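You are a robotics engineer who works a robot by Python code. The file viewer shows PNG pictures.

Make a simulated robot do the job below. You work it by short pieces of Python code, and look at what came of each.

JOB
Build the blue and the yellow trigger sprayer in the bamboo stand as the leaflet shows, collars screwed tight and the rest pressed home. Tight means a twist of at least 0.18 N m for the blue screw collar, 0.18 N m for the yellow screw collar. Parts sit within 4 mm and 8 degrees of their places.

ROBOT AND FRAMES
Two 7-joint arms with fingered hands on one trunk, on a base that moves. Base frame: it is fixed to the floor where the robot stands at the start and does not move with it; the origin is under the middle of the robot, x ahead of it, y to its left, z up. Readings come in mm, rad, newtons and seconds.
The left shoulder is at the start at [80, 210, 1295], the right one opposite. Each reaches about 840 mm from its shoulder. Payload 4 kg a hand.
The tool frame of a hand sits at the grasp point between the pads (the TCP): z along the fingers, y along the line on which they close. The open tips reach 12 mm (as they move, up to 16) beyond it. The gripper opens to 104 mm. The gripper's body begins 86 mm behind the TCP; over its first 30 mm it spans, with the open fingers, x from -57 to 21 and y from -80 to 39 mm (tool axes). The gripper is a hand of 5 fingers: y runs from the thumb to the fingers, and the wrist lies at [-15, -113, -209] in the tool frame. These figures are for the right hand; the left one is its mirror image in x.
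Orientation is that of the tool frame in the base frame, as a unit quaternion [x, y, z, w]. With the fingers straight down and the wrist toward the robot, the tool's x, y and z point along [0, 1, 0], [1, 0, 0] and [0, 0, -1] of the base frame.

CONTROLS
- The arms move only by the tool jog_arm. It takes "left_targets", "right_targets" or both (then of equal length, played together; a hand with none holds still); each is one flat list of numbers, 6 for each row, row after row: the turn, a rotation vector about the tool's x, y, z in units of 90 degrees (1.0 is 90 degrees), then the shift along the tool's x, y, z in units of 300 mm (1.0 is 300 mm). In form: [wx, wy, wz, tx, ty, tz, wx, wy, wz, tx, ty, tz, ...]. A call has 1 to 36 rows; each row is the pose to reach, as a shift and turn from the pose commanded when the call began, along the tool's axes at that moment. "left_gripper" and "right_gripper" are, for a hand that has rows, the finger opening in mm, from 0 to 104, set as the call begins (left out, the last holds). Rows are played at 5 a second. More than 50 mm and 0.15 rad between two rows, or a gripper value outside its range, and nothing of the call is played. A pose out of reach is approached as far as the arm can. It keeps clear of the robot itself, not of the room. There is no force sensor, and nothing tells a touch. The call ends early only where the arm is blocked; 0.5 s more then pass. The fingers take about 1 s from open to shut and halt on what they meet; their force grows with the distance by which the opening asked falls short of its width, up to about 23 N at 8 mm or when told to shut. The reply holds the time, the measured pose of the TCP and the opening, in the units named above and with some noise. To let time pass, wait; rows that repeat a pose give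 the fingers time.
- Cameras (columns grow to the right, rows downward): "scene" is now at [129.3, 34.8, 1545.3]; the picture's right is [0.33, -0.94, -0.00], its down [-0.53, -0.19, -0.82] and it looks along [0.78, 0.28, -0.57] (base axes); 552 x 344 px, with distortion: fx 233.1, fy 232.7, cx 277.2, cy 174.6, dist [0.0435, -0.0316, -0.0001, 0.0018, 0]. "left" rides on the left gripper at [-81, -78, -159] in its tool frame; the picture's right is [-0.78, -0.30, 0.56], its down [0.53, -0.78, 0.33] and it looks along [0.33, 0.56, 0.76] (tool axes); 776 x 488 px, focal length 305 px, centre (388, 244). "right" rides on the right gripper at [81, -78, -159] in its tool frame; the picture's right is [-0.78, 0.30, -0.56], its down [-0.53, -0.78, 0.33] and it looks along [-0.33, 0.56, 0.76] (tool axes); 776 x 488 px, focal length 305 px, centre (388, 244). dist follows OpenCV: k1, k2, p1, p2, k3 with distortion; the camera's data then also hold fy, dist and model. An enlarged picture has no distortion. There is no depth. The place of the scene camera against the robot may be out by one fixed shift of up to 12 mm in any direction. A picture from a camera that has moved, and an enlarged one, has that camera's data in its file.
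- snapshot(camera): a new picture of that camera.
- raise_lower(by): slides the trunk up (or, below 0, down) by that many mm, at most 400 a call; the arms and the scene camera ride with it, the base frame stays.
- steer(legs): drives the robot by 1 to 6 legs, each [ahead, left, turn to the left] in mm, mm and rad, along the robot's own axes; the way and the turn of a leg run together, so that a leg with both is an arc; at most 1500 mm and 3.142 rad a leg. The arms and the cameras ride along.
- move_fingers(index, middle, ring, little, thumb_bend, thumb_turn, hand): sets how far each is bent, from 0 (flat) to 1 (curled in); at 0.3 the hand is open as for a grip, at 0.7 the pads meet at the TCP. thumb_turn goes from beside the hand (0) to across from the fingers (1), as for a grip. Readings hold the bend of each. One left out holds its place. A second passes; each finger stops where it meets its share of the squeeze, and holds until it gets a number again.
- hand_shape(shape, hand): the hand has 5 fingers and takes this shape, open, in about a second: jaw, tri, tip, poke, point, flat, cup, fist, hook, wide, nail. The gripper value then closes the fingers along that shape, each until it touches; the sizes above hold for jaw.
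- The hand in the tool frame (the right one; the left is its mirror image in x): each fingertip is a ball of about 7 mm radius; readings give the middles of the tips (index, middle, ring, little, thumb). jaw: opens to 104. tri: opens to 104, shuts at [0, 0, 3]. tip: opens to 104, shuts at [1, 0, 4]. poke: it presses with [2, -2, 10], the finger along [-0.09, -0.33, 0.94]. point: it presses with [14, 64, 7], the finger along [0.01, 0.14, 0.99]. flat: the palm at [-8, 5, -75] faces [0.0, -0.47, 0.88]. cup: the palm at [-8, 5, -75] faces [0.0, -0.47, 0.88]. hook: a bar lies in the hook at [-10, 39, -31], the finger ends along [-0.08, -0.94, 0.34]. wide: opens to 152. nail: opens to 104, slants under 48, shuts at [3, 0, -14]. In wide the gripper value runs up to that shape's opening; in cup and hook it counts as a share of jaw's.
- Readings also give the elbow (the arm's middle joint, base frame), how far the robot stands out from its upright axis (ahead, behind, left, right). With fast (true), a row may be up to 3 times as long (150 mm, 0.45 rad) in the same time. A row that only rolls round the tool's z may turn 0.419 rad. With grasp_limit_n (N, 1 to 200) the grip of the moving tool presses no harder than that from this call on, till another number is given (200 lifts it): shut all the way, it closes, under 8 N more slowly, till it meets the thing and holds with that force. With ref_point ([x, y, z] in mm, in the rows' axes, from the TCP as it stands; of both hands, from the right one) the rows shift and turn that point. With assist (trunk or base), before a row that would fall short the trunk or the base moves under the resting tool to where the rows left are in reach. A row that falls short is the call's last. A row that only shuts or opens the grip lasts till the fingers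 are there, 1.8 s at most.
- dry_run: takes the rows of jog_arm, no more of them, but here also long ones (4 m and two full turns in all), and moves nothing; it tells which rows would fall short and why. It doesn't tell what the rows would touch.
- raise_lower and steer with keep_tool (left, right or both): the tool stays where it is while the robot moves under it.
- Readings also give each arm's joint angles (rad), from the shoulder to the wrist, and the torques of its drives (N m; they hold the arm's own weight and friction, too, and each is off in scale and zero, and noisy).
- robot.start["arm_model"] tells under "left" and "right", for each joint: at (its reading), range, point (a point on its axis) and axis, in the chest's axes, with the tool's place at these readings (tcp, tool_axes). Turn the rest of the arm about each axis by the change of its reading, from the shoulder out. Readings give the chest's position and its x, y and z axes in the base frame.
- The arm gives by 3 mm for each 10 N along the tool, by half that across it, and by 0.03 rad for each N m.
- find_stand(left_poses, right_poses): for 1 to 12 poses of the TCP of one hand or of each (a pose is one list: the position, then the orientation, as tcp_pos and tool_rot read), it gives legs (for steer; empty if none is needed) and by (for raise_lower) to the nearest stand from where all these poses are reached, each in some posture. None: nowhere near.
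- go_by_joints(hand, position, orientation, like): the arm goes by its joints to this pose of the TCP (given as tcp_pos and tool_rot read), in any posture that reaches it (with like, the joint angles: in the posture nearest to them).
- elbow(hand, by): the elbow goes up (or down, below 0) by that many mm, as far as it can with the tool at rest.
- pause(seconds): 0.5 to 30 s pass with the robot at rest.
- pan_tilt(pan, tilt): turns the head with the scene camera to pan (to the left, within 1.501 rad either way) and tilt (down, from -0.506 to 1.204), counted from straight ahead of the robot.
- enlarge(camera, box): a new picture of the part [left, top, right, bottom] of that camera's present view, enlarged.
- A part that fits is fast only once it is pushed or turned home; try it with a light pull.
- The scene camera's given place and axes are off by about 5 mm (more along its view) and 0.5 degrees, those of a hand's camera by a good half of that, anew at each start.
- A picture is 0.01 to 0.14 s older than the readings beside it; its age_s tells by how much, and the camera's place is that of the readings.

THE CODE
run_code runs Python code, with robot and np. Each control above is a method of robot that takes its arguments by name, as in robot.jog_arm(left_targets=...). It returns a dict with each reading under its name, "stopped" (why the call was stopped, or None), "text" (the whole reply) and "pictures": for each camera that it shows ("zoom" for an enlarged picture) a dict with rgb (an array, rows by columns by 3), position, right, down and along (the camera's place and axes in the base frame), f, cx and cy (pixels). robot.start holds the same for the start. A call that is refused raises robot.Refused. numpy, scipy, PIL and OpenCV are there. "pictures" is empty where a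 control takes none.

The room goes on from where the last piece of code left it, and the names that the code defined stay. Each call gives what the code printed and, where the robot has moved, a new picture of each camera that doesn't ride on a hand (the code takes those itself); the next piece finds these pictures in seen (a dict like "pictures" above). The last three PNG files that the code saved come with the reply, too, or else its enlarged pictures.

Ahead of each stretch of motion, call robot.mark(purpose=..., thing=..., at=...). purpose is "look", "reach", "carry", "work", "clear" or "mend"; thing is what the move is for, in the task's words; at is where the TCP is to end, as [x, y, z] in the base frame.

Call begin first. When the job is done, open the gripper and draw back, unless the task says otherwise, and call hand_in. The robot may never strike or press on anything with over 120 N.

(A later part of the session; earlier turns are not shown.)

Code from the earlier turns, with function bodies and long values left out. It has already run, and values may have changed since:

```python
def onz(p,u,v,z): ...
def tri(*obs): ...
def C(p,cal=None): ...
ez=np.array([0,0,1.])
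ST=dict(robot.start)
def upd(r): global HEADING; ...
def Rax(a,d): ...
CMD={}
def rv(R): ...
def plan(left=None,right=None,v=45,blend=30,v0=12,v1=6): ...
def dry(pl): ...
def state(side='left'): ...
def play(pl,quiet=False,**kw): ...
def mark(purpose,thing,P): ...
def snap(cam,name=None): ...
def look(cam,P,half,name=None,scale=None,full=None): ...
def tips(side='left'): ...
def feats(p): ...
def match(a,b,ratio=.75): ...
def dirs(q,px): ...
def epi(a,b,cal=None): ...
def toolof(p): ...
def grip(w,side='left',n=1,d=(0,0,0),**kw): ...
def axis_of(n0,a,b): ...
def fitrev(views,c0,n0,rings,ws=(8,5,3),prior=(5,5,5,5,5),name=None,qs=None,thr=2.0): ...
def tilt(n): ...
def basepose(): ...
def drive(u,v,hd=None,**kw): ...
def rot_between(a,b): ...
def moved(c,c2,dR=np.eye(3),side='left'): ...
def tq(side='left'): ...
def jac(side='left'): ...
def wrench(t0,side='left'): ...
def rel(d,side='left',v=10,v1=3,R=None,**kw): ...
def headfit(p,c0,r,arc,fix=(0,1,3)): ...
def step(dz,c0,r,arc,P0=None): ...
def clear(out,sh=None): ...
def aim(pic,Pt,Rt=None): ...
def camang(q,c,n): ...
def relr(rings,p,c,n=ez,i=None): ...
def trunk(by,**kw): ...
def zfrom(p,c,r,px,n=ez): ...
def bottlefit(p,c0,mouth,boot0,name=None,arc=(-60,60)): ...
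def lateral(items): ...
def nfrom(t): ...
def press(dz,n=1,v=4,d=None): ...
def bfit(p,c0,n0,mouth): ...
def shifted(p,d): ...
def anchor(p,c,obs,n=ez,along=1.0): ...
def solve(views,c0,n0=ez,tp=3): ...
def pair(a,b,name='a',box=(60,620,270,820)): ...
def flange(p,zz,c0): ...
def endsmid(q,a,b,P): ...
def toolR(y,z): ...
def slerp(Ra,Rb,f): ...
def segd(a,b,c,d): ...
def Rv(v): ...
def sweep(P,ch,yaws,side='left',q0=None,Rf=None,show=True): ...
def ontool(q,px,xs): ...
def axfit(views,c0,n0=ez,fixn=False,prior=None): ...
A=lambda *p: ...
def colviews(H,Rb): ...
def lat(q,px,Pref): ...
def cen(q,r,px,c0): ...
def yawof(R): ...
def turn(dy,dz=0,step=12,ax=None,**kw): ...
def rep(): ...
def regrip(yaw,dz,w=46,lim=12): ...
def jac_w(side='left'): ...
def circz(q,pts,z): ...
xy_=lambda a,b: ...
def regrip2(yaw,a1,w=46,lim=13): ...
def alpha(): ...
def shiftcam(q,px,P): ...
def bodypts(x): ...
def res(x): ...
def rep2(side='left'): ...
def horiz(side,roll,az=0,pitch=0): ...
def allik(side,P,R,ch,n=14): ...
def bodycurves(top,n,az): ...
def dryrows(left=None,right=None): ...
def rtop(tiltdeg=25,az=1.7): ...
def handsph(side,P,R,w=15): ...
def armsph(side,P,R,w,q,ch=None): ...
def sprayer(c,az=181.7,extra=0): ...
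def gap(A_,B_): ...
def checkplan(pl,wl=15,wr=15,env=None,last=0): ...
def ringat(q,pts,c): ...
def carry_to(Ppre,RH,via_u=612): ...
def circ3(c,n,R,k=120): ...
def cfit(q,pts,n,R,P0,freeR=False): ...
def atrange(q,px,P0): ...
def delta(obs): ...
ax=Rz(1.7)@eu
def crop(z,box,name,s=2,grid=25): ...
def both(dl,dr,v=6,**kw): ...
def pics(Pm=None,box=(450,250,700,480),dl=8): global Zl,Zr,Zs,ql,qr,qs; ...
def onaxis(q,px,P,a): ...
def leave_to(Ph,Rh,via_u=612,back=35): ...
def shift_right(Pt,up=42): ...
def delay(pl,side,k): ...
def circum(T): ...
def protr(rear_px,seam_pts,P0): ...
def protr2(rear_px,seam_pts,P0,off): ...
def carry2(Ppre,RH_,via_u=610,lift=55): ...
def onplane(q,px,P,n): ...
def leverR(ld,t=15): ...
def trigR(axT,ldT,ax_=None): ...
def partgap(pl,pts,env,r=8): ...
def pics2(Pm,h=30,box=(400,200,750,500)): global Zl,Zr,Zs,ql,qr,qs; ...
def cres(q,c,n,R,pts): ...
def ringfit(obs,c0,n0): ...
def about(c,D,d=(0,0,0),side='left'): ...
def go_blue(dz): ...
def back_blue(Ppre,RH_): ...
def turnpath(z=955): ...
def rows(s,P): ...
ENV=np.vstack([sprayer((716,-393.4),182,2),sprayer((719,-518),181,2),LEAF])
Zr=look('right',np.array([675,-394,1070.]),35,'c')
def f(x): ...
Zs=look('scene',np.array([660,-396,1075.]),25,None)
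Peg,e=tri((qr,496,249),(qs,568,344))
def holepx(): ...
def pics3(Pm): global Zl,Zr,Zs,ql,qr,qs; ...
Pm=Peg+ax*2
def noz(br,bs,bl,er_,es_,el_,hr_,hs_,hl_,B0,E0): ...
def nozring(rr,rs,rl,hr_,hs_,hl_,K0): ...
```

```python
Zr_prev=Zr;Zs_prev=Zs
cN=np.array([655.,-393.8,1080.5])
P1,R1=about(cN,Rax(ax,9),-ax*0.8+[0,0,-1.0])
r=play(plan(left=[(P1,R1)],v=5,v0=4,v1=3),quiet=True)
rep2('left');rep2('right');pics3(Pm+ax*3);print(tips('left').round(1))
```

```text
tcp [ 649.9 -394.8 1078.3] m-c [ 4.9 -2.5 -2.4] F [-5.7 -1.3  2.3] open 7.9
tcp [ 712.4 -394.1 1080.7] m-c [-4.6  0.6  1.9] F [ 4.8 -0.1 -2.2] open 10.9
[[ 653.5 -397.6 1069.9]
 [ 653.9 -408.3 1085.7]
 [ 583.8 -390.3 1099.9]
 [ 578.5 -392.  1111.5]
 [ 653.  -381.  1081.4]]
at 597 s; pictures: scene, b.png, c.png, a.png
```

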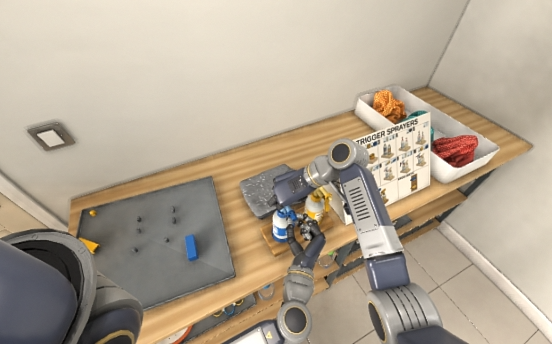

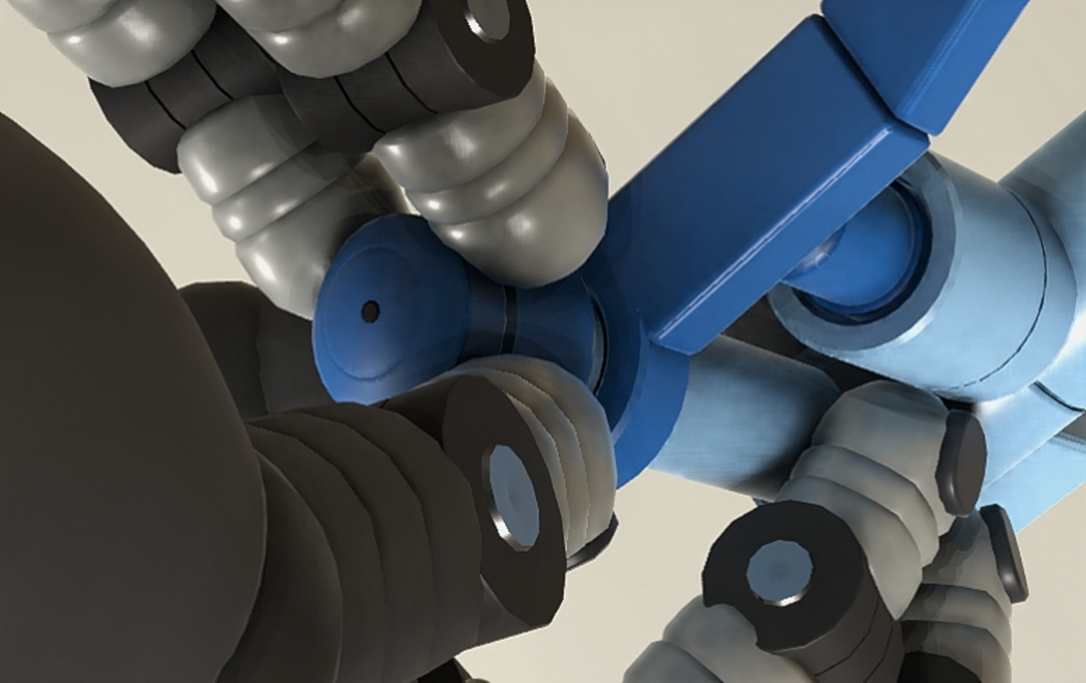

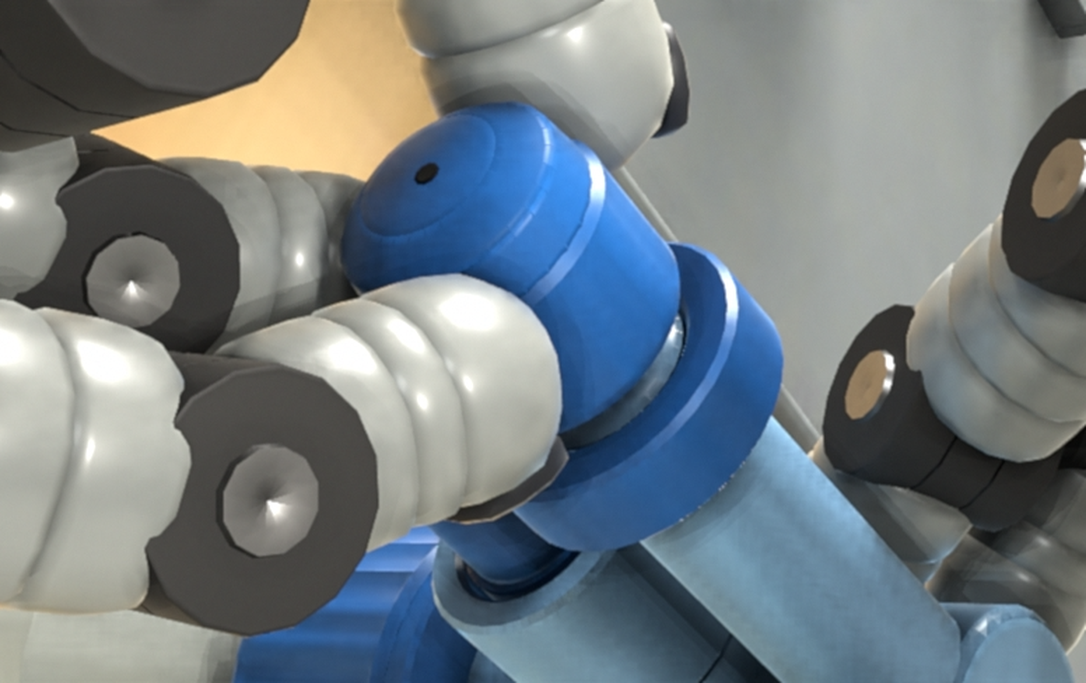

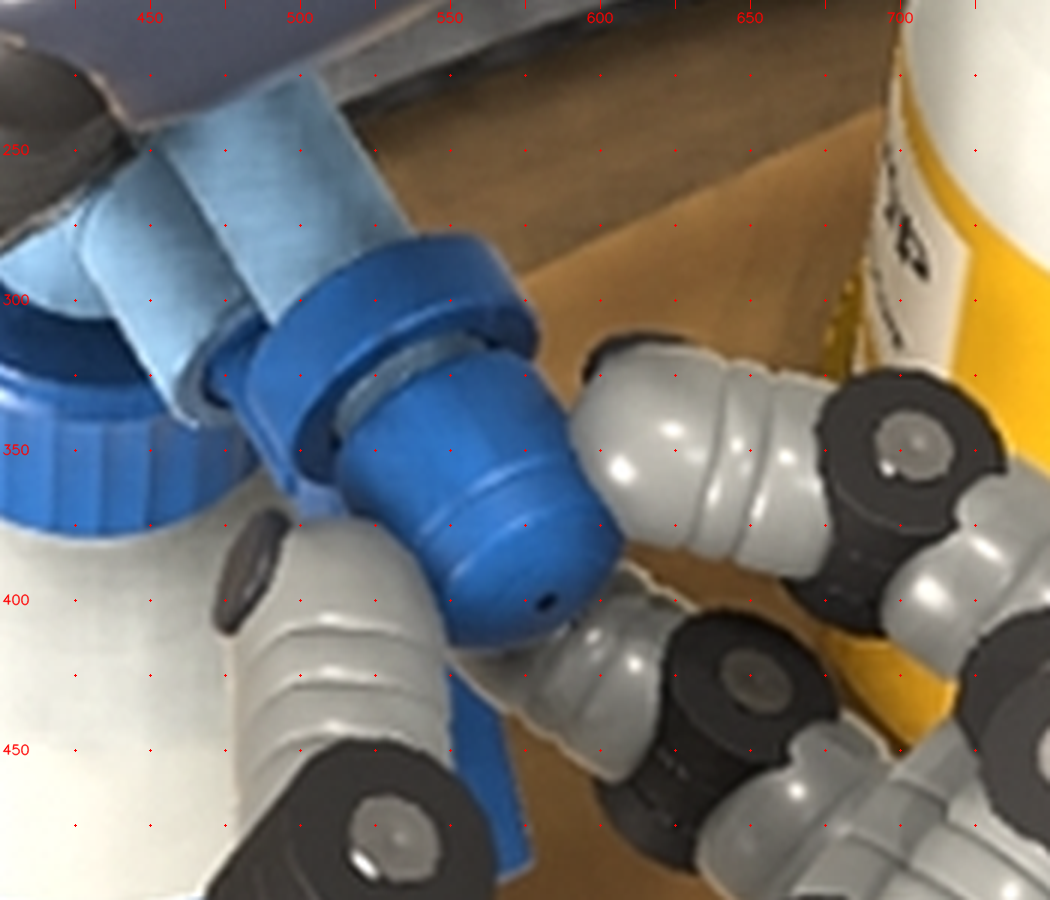

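```python
mark('work','blue nozzle',[652,-394.5,1078])
cN=np.array([655.,-394.5,1079.5])
P1,R1=about(cN,Rax(ax,-9));print(P1,CMD['right'][0])
P1=np.array([659.5,-391.3,1081.0]);p2,R2=CMD['right']
r=play(plan(left=[(P1,R1)],right=[(np.array([706.,-395.6,1078.]),R2)],v=7,v0=4,v1=3),quiet=True,left_gripper=0,grasp_limit_n=18)
rep2('left');rep2('right');pics3(Pm+ax*3);print(tips('left').round(1));print(tips('right').round(1))
```

```text
[ 645.01 -392.41 1080.77] [ 717.01 -394.7  1078.8 ]
tcp [ 654.8 -395.5 1075.2] m-c [-4.7 -4.2 -5.8] F [11.2 -0.3  3. ] open 7.5
tcp [ 707.5 -395.5 1081.4] m-c [1.5 0.1 3.4] F [-6.7 -2.8 -5.5] open 11.2
[[ 657.1 -395.9 1066.9]
 [ 657.6 -408.8 1088.1]
 [ 588.8 -386.9 1095.9]
 [ 583.5 -386.7 1107.6]
 [ 657.4 -384.3 1077. ]]
[[ 700.1 -389.2 1075.4]
 [ 717.1 -381.2 1081.3]
 [ 701.9 -398.8 1151.5]
 [ 710.1 -400.9 1161.8]
 [ 709.3 -410.5 1080.9]]
at 599 s; pictures: scene, b.png, c.png, a.png
```

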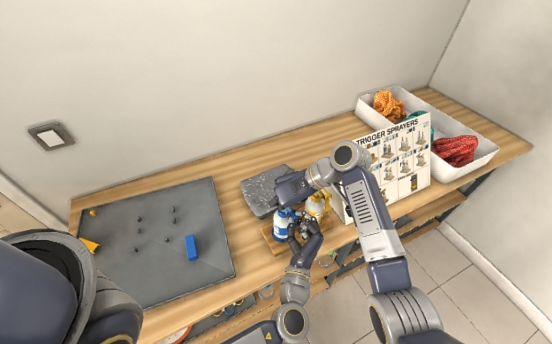

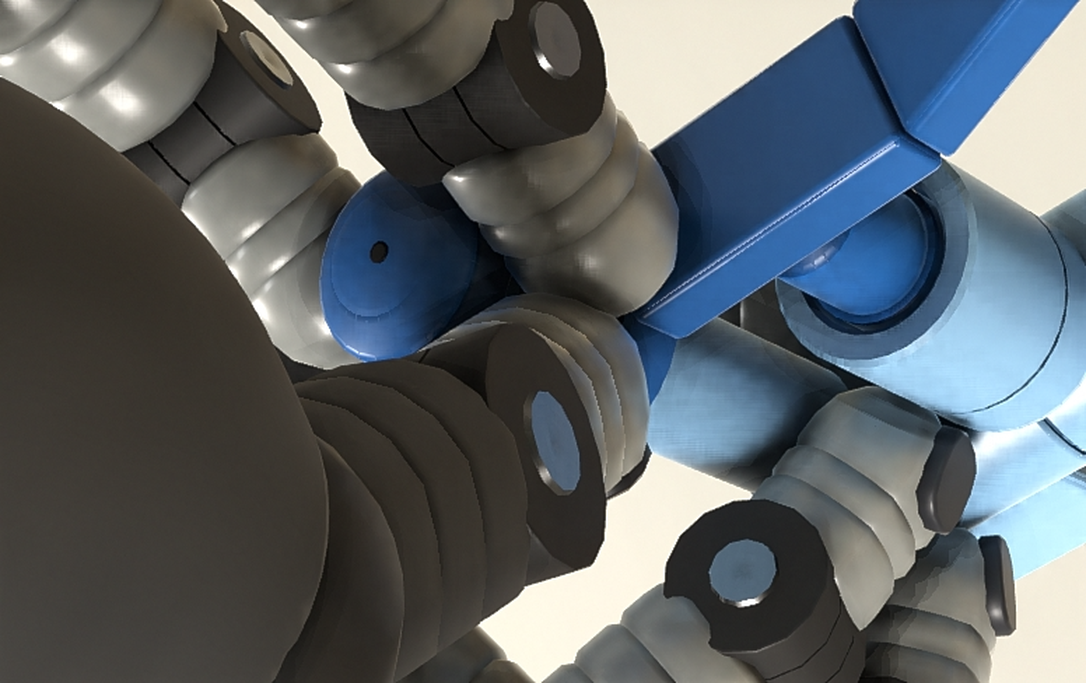

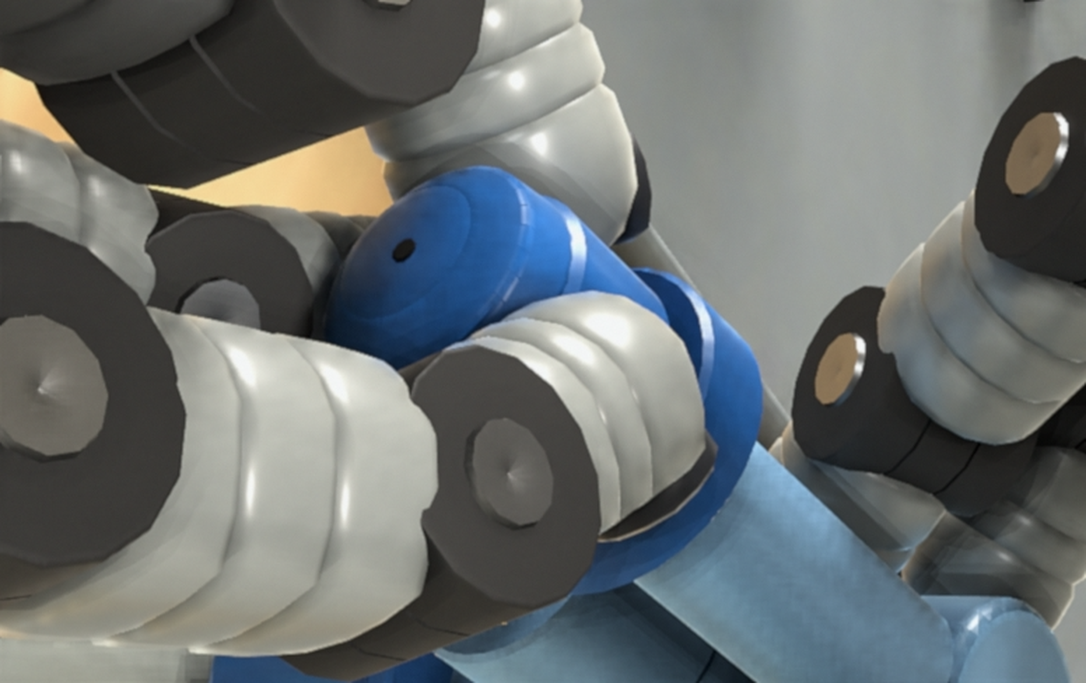

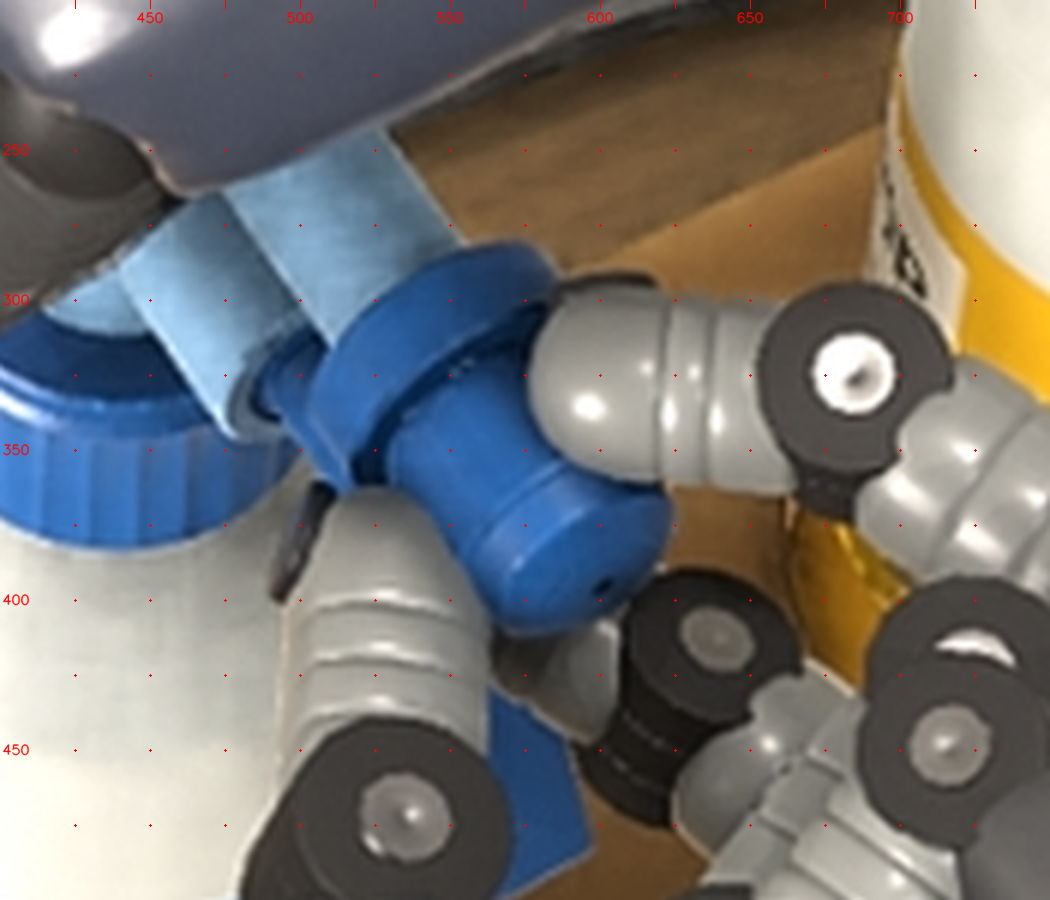

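```python
nozring([(761,385),(752,455),(710,525),(645,577)],[(513,311),(537,290),(560,281),(577,283)],[(673,345),(665,380),(650,405)],(403,250),(601,396),(379,252),Peg+ax*17)
crop(Zs,(470,260,640,430),'c',6)
Z=look('right',np.array([690,-397,1070.]),60,'b');Z=look('scene',np.array([700,-420,1040.]),110,'a')
print(ST['text'][:1500])
```

```text
[ 673.5 -397.9 1079.5] 0.7
[ 671.1 -399.7 1080.2] 0.9
[ 671.7 -399.  1080.9] 1.4
hole->ring back (array([24.53,  1.16,  0.44]), array([[-0.06,  0.31,  0.14],
       [-0.08, -0.35,  0.07],
       [ 0.15,  0.04, -0.21]]))
t: 598.8
left_tcp_pos: [705.0, -296.8, 1075.2]
left_tool_rot: [0.684, 0.03, 0.728, -0.035]
left_opening: 7.5
left_shape: tri
left_bend: [0.72, 0.66, 1.0, 1.0, 0.66, 1.0]
left_fingertips: [[-8.4, 0.4, 1.8], [12.7, 13.1, 4.3], [24.8, -5.2, -64.9], [36.8, -5.1, -69.5], [1.6, -11.3, 2.1]]
left_joint angles: [-0.199, -0.276, -0.55, 1.623, -1.939, -0.867, 0.241]
left_joint torques: [3.71, 4.88, 4.07, 8.02, -1.42, -1.8, 0.05]
left_elbow: [428.0, 93.0, 1116.1]
right_tcp_pos: [757.2, -289.2, 1081.4]
right_tool_rot: [-0.064, 0.973, 0.016, 0.219]
right_opening: 11.2
right_shape: tri
right_bend: [0.7, 0.65, 1.0, 1.0, 0.63, 1.0]
right_fingertips: [[9.4, 6.2, 2.2], [-8.4, 14.4, 4.1], [-25.0, -3.2, -65.7], [-36.9, -5.1, -71.5], [-1.6, -15.0, 1.3]]
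right_joint angles: [-0.367, 0.747, -0.159, 1.15, 0.848, -1.618, -1.831]
right_joint torques: [2.36, 11.85, 1.41, 4.3, 0.04, -1.41, 0.27]
right_elbow: [416.2, -379.2, 1162.1]
left joints allow a turn about the tool's z of: [1.222, -1.571]
right joints allow a turn about the tool's z of: [5.061, -1.745]
trunk travel left (down, up): [-773.0, 67.0]
robot x, y, heading: [296.5, -108.4, -0.636]
stands out: [555.0, 270.0, 305.0, 293.0]
chest position: [299.5, -111.1, 1397.8]
chest axes: [[0.8034, -0.5954, -0.0019], [0.5954, 0.8034, -0.0005], [0.0019, -0.0007, 1.0]]
head pan, tilt: [0.33, 0.85]
at 599 s; pictures: c.png, b.png, a.png
```

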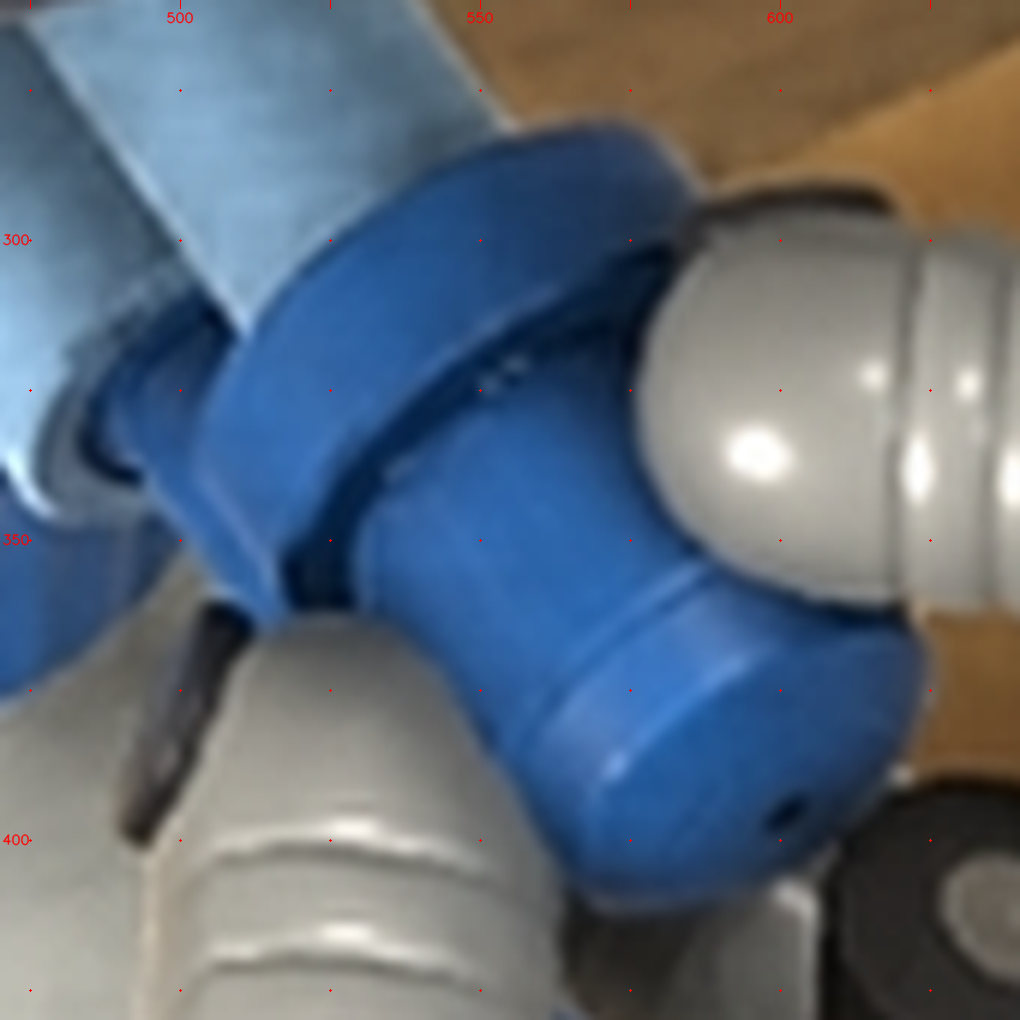

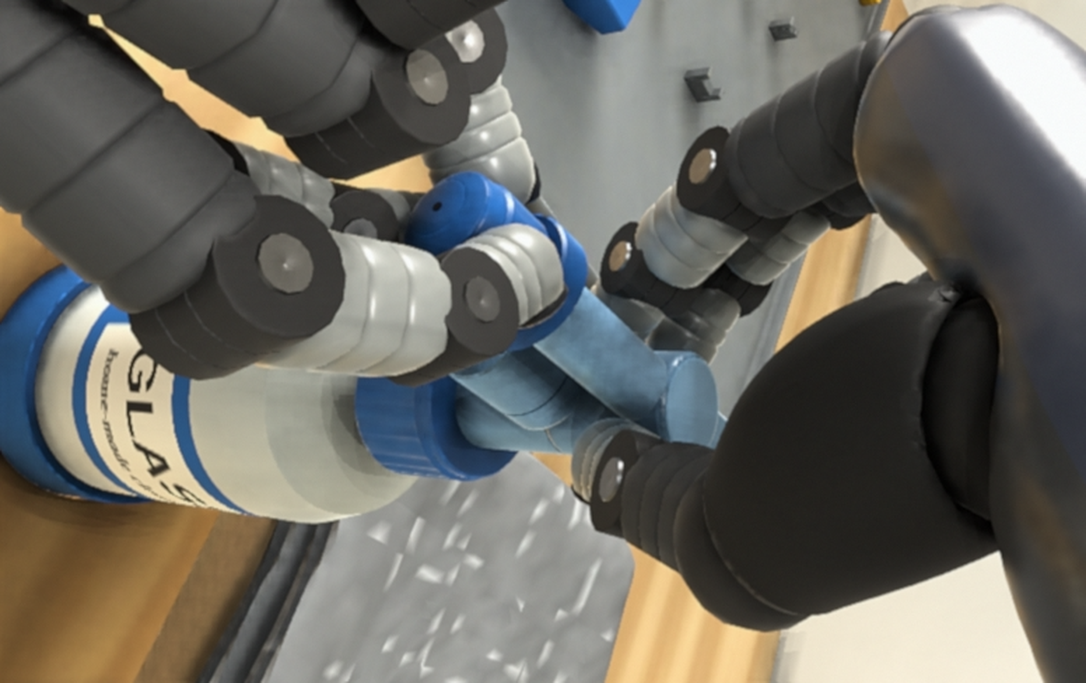

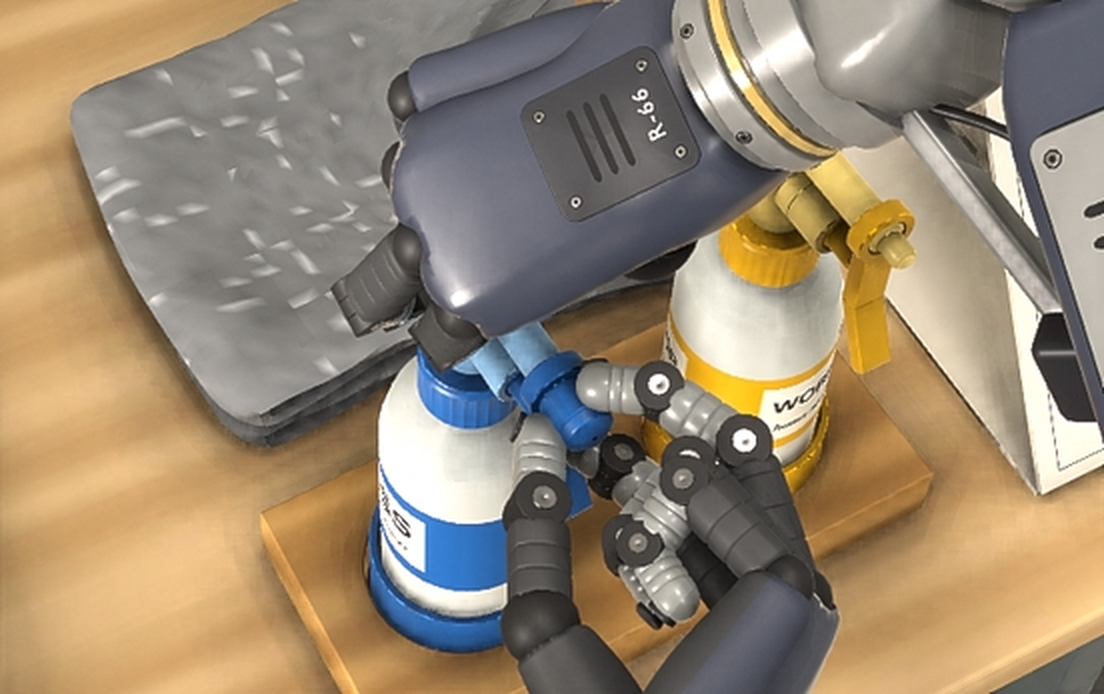

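```python
mark('mend','blue nozzle',[720,-395,1079])
r=both(-ax*5.5+[0,2.5,-0.5],ax*3,v=8)
rep2('left');rep2('right')
p2,R2=CMD['right']
r=play(plan(right=[(p2+ax*1,R2),(np.array([721.5,-395.8,1077.5]),R2)],v=14,v0=3,v1=4),quiet=True,right_gripper=36)
rep2('right');print(tips('right').round(1))
Z=look('right',np.array([700,-397,1075.]),45,'b');Zs=look('scene',np.array([690,-397,1070.]),50,'a');qs=C(Zs);qr=C(Z)
```

```text
tcp [ 653.5 -394.3 1077.5] m-c [-0.5 -5.3 -3. ] F [3.5 1.2 2.9] open 7.8
tcp [ 707.5 -395.3 1081.1] m-c [-1.4  0.2  3.1] F [-2.3 -1.9 -3.4] open 11.2
tcp [ 719.8 -396.5 1078.3] m-c [-1.7 -0.7  0.8] F [ 0.1 -0.3 -0.6] open 38.2
[[ 712.6 -369.6 1071.8]
 [ 729.5 -372.6 1077.6]
 [ 716.7 -403.7 1143.3]
 [ 724.4 -404.7 1154.1]
 [ 721.1 -423.4 1075.6]]
at 601 s; pictures: scene, b.png, a.png
```

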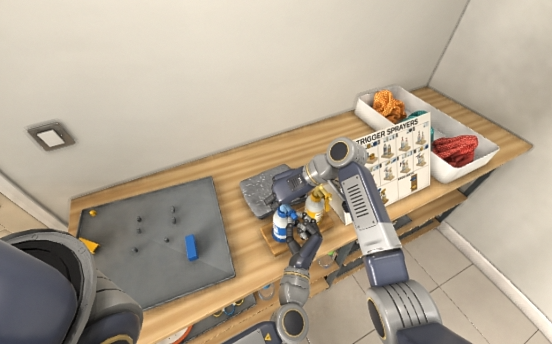

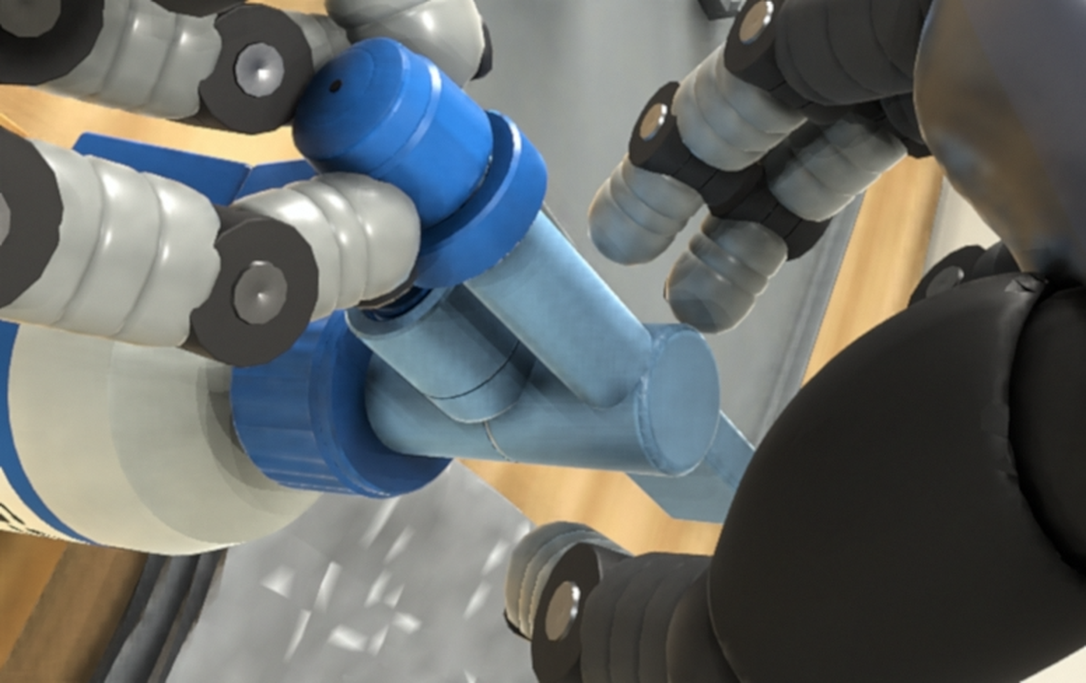

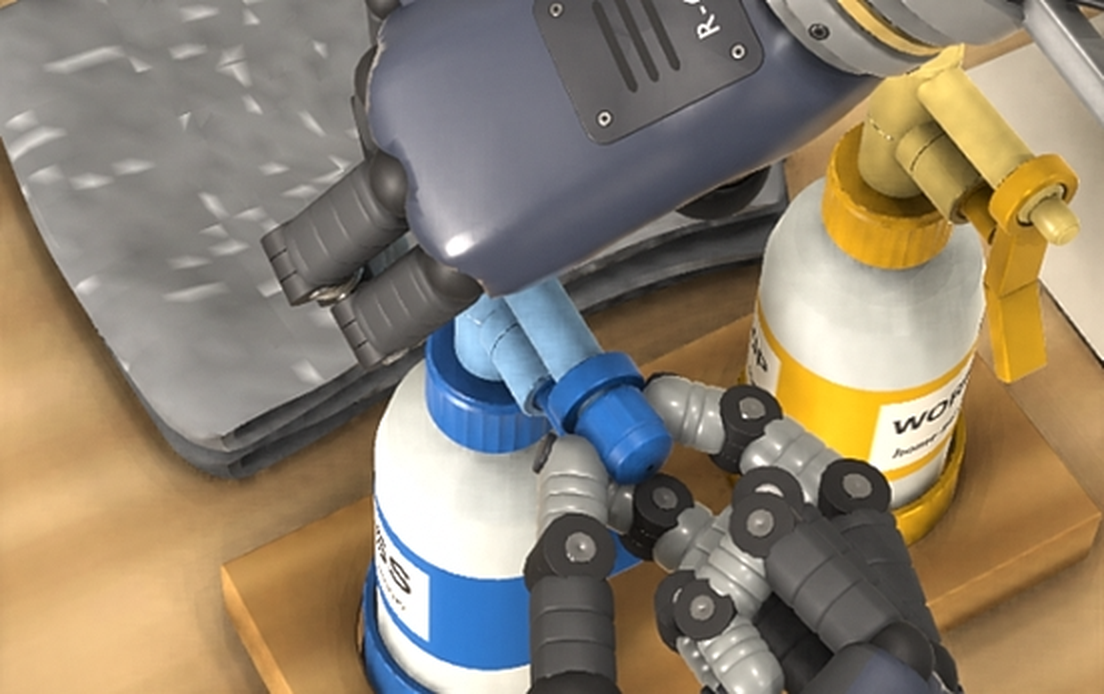

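```python
rep2('left');print(tips('left').round(1))
top=cfit(qr,[(680,325),(712,360),(718,410),(700,458),(675,475),(645,445),(640,390),(655,340)],ez,10.1,np.array([716,-395,1088.]),freeR=True);print(top)
print(onz(qr,680,400,1088),onz(qr,680,400,1086))
Hh,e=tri((qr,335,86),(qs,651,469));print('hole',Hh.round(1),e)
full=snap('left');Zl=look('left',np.array([680,-397,1050.]),80,'c',full=full)
Z=look('scene',np.array([715,-395,900.]),70,'a')
```

```text
tcp [ 655.1 -391.2 1078.1] m-c [ 1.1 -2.2 -2.4] F [0.  0.6 0.5] open 6.7
[[ 656.1 -386.9 1072. ]
 [ 658.9 -408.5 1081.4]
 [ 589.  -383.3 1098.6]
 [ 583.6 -383.2 1110.3]
 [ 656.3 -382.7 1079.1]]
(array([ 716.3 , -396.13, 1087.55]), np.float64(10.015448695539337), np.float64(1.3535342932034697))
[ 715.8  -396.54 1088.  ] [ 718.54 -395.05 1086.  ]
hole [ 646.1 -398.5 1083.2] [0.7, 0.7]
at 601 s; pictures: c.png, a.png
```

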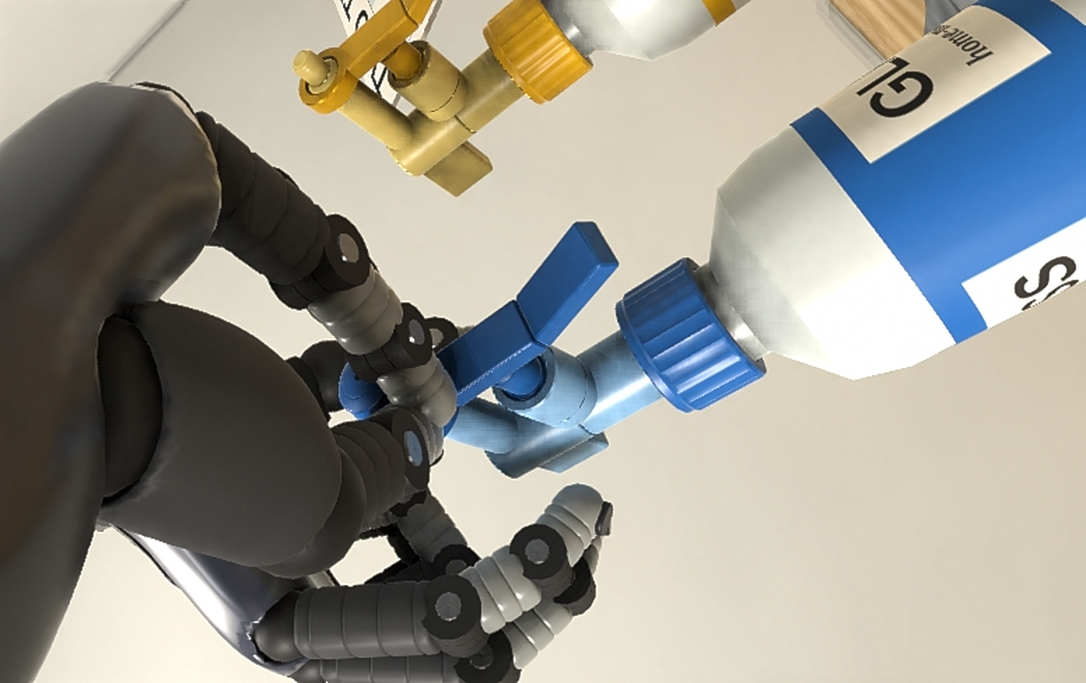

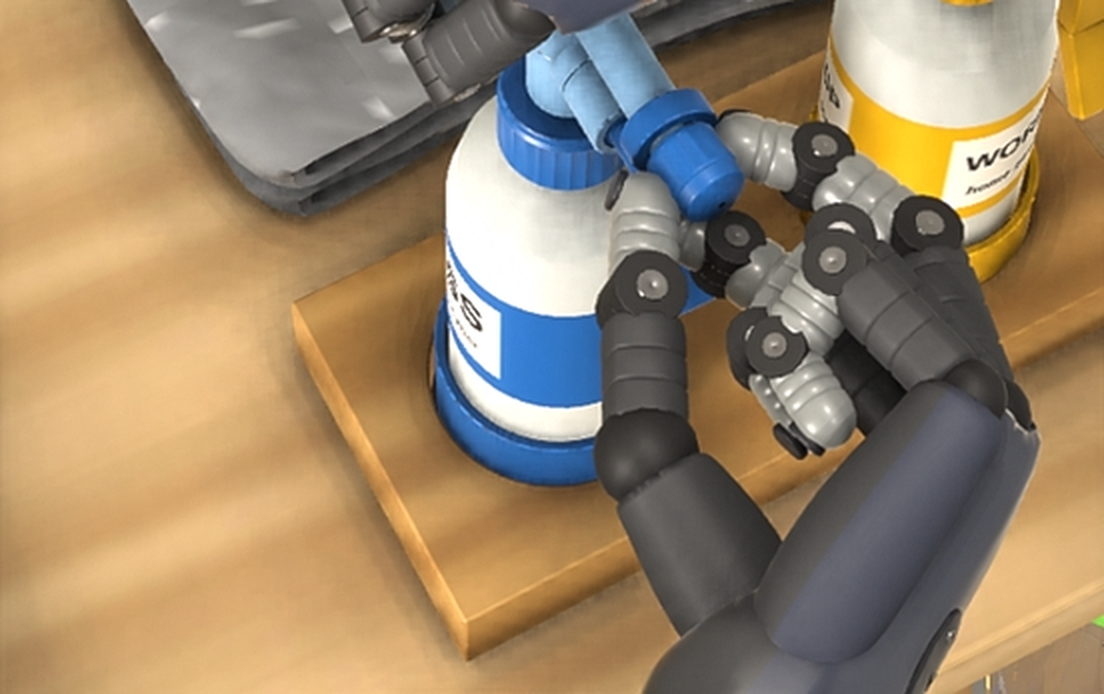

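```python
r=rel([0,0.8,-2.6],v=6,quiet=True)
r=grip(0,'right',grasp_limit_n=20)
rep2('left');rep2('right');print(tips('right').round(1))
r=upd(robot.move_fingers(middle=0.57,thumb_bend=0.56,hand='left'));print(ST['left_bend'],tips('left').round(1))
Z=look('right',np.array([690,-397,1075.]),45,'b');Zs=look('scene',np.array([690,-397,1070.]),50,'a');qs=C(Zs);qr=C(Z)
```

```text
t 603.3 right tcp [ 719.7 -396.5 1078.4] meas-cmd [-1.8 -0.7  0.9] rot [0.19 0.09 0.08] open 11.6 q [-0.379, 0.785, -0.161, 1.079, 0.848, -1.599, -1.845] elb [ 366. -437. 1172.] chest z 1397.8
tcp [ 654.6 -390.5 1075. ] m-c [ 0.6 -2.3 -2.9] F [1.3 0.3 1. ] open 7.4
tcp [ 719.7 -396.5 1078.4] m-c [-1.8 -0.7  0.9] F [-0.5 -0.7 -1. ] open 11.6
[[ 713.5 -382.2 1070.6]
 [ 729.7 -386.7 1079.2]
 [ 716.5 -403.7 1143. ]
 [ 725.4 -405.  1152.1]
 [ 721.8 -410.3 1076.6]]
[0.73, 0.57, 1.0, 1.0, 0.57, 1.0] [[ 657.5 -389.4 1067.7]
 [ 660.5 -413.6 1079.2]
 [ 590.7 -382.8 1095.1]
 [ 585.3 -382.8 1106.8]
 [ 658.7 -368.9 1073.9]]
at 605 s; pictures: scene, b.png, a.png
```

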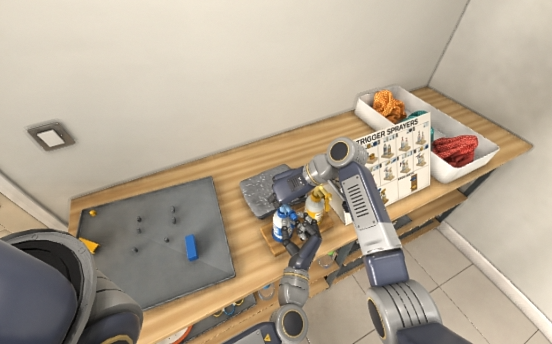

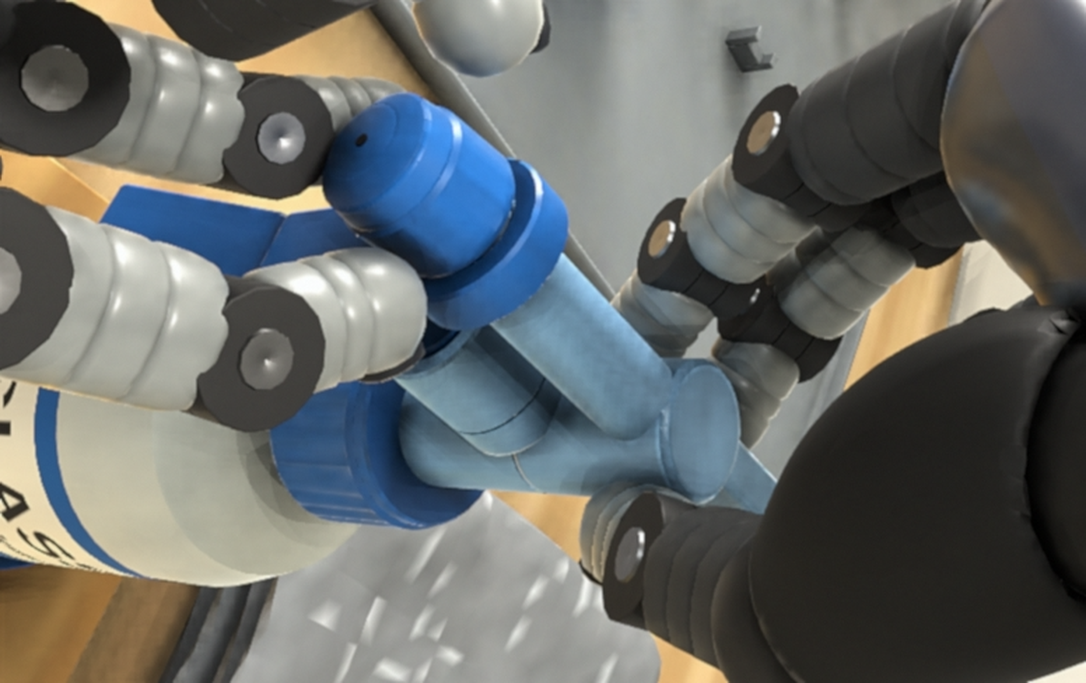

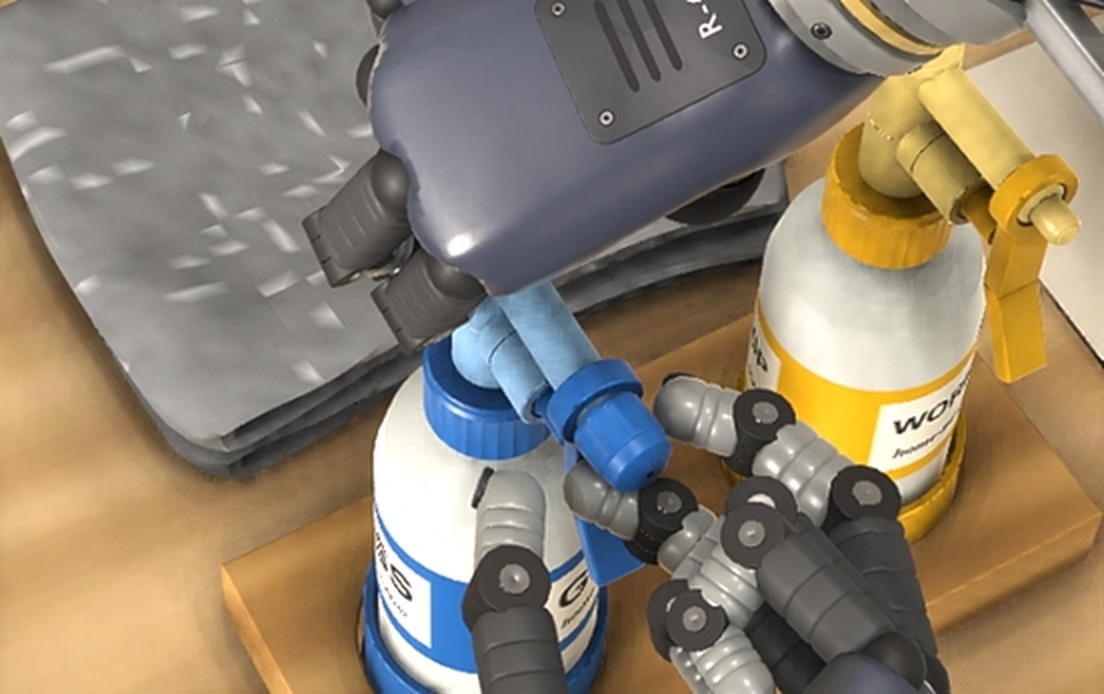

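```python
Hh,e=tri((qr,360,140),(qs,649,476));print('hole',Hh.round(1),e)
top=cfit(qr,[(703,360),(732,395),(737,445),(722,490),(700,503),(668,470),(661,420),(675,376)],ez,10.1,np.array([716,-395,1086.]),freeR=True);print(top)
print('yaw',np.degrees(np.arctan2(top[0][1]-Hh[1],top[0][0]-Hh[0])))
RHp=horiz('left',90,1.7-15);print(RHp.round(2),CMD['left'][1].round(2))
p,R=CMD['left']
Pp=np.array([622,-393,1080.])
pl=plan(left=[(p-ax*18-ez*3,R),(Pp,RHp),(Pp+ax*28,RHp)],v=25,blend=8)
print(dry(pl))
print(checkplan(pl,40,40,ENV))
```

```text
hole [ 646.5 -398.4 1079.5] [0.7, 0.7]
(array([ 715.76, -395.4 , 1085.39]), np.float64(9.998898780156713), np.float64(1.7105476616534592))
yaw 2.4733558215578526
[[ 0.   -0.23  0.97]
 [ 0.   -0.97 -0.23]
 [ 1.    0.    0.  ]] [[-0.06 -0.04  1.  ]
 [ 0.   -1.   -0.04]
 [ 1.   -0.    0.06]]
6 rows; every row is in reach
left fingertips at the last pose, as now bent (base frame): [[701.0, -295.0, 1071.0], [704.0, -320.0, 1081.0], [637.0, -286.0, 1102.0], [632.0, -286.0, 1114.0], [704.0, -275.0, 1078.0]]
None
arm-arm (30, 2, 5) row 5 of 6
left-env (9, 0, 44) row 0 of 6
right-env (999,) row 0 of 6
{'left': array([-0.28, -0.4 , -0.35,  1.77, -2.  , -0.56,  0.34]), 'right': array([-0.38,  0.8 , -0.16,  1.05,  0.85, -1.59, -1.85])}
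None
at 605 s; pictures: scene
```

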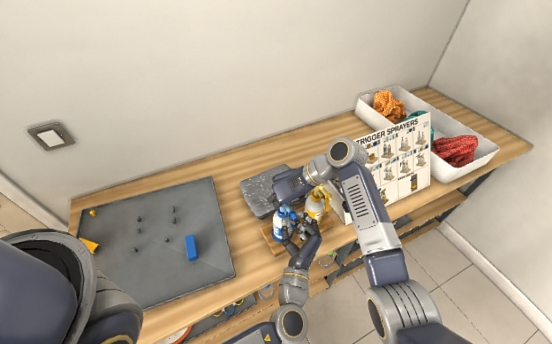

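```python
Pp=np.array([620,-394,1083.])
mark('mend','blue nozzle',Pp+[0.5,-3,-3])
r=play(plan(left=[(p-ax*20-ez*3,R),(Pp,RHp)],v=14,v0=6,v1=4,blend=8),quiet=True)
r=upd(robot.hand_shape(shape='poke',hand='left'));state('left');print(tips('left').round(1),ST['left_fingertips'])
Pm=np.array([640,-398,1079.5]);pics3(Pm)
```

```text
t 607.9 left tcp [ 622.6 -394.6 1079.5] meas-cmd [ 2.6 -0.6 -3.5] rot [ 0.19 -0.28  0.06] open 0.0 q [-0.286, -0.401, -0.463, 1.756, -1.974, -0.672, 0.279] elb [ 428.   63. 1130.] chest z 1397.8
[[ 625.7 -397.6 1077.2]
 [ 579.8 -380.  1087.8]
 [ 575.1 -376.7 1104.3]
 [ 569.8 -373.3 1117.3]
 [ 584.7 -387.  1068.9]] [[-2.3, 2.2, 3.7], [8.5, -4.5, -44.9], [25.0, -6.7, -50.2], [38.0, -8.8, -56.1], [-10.4, 1.3, -38.6]]
at 608 s; pictures: scene, b.png, c.png, a.png
```

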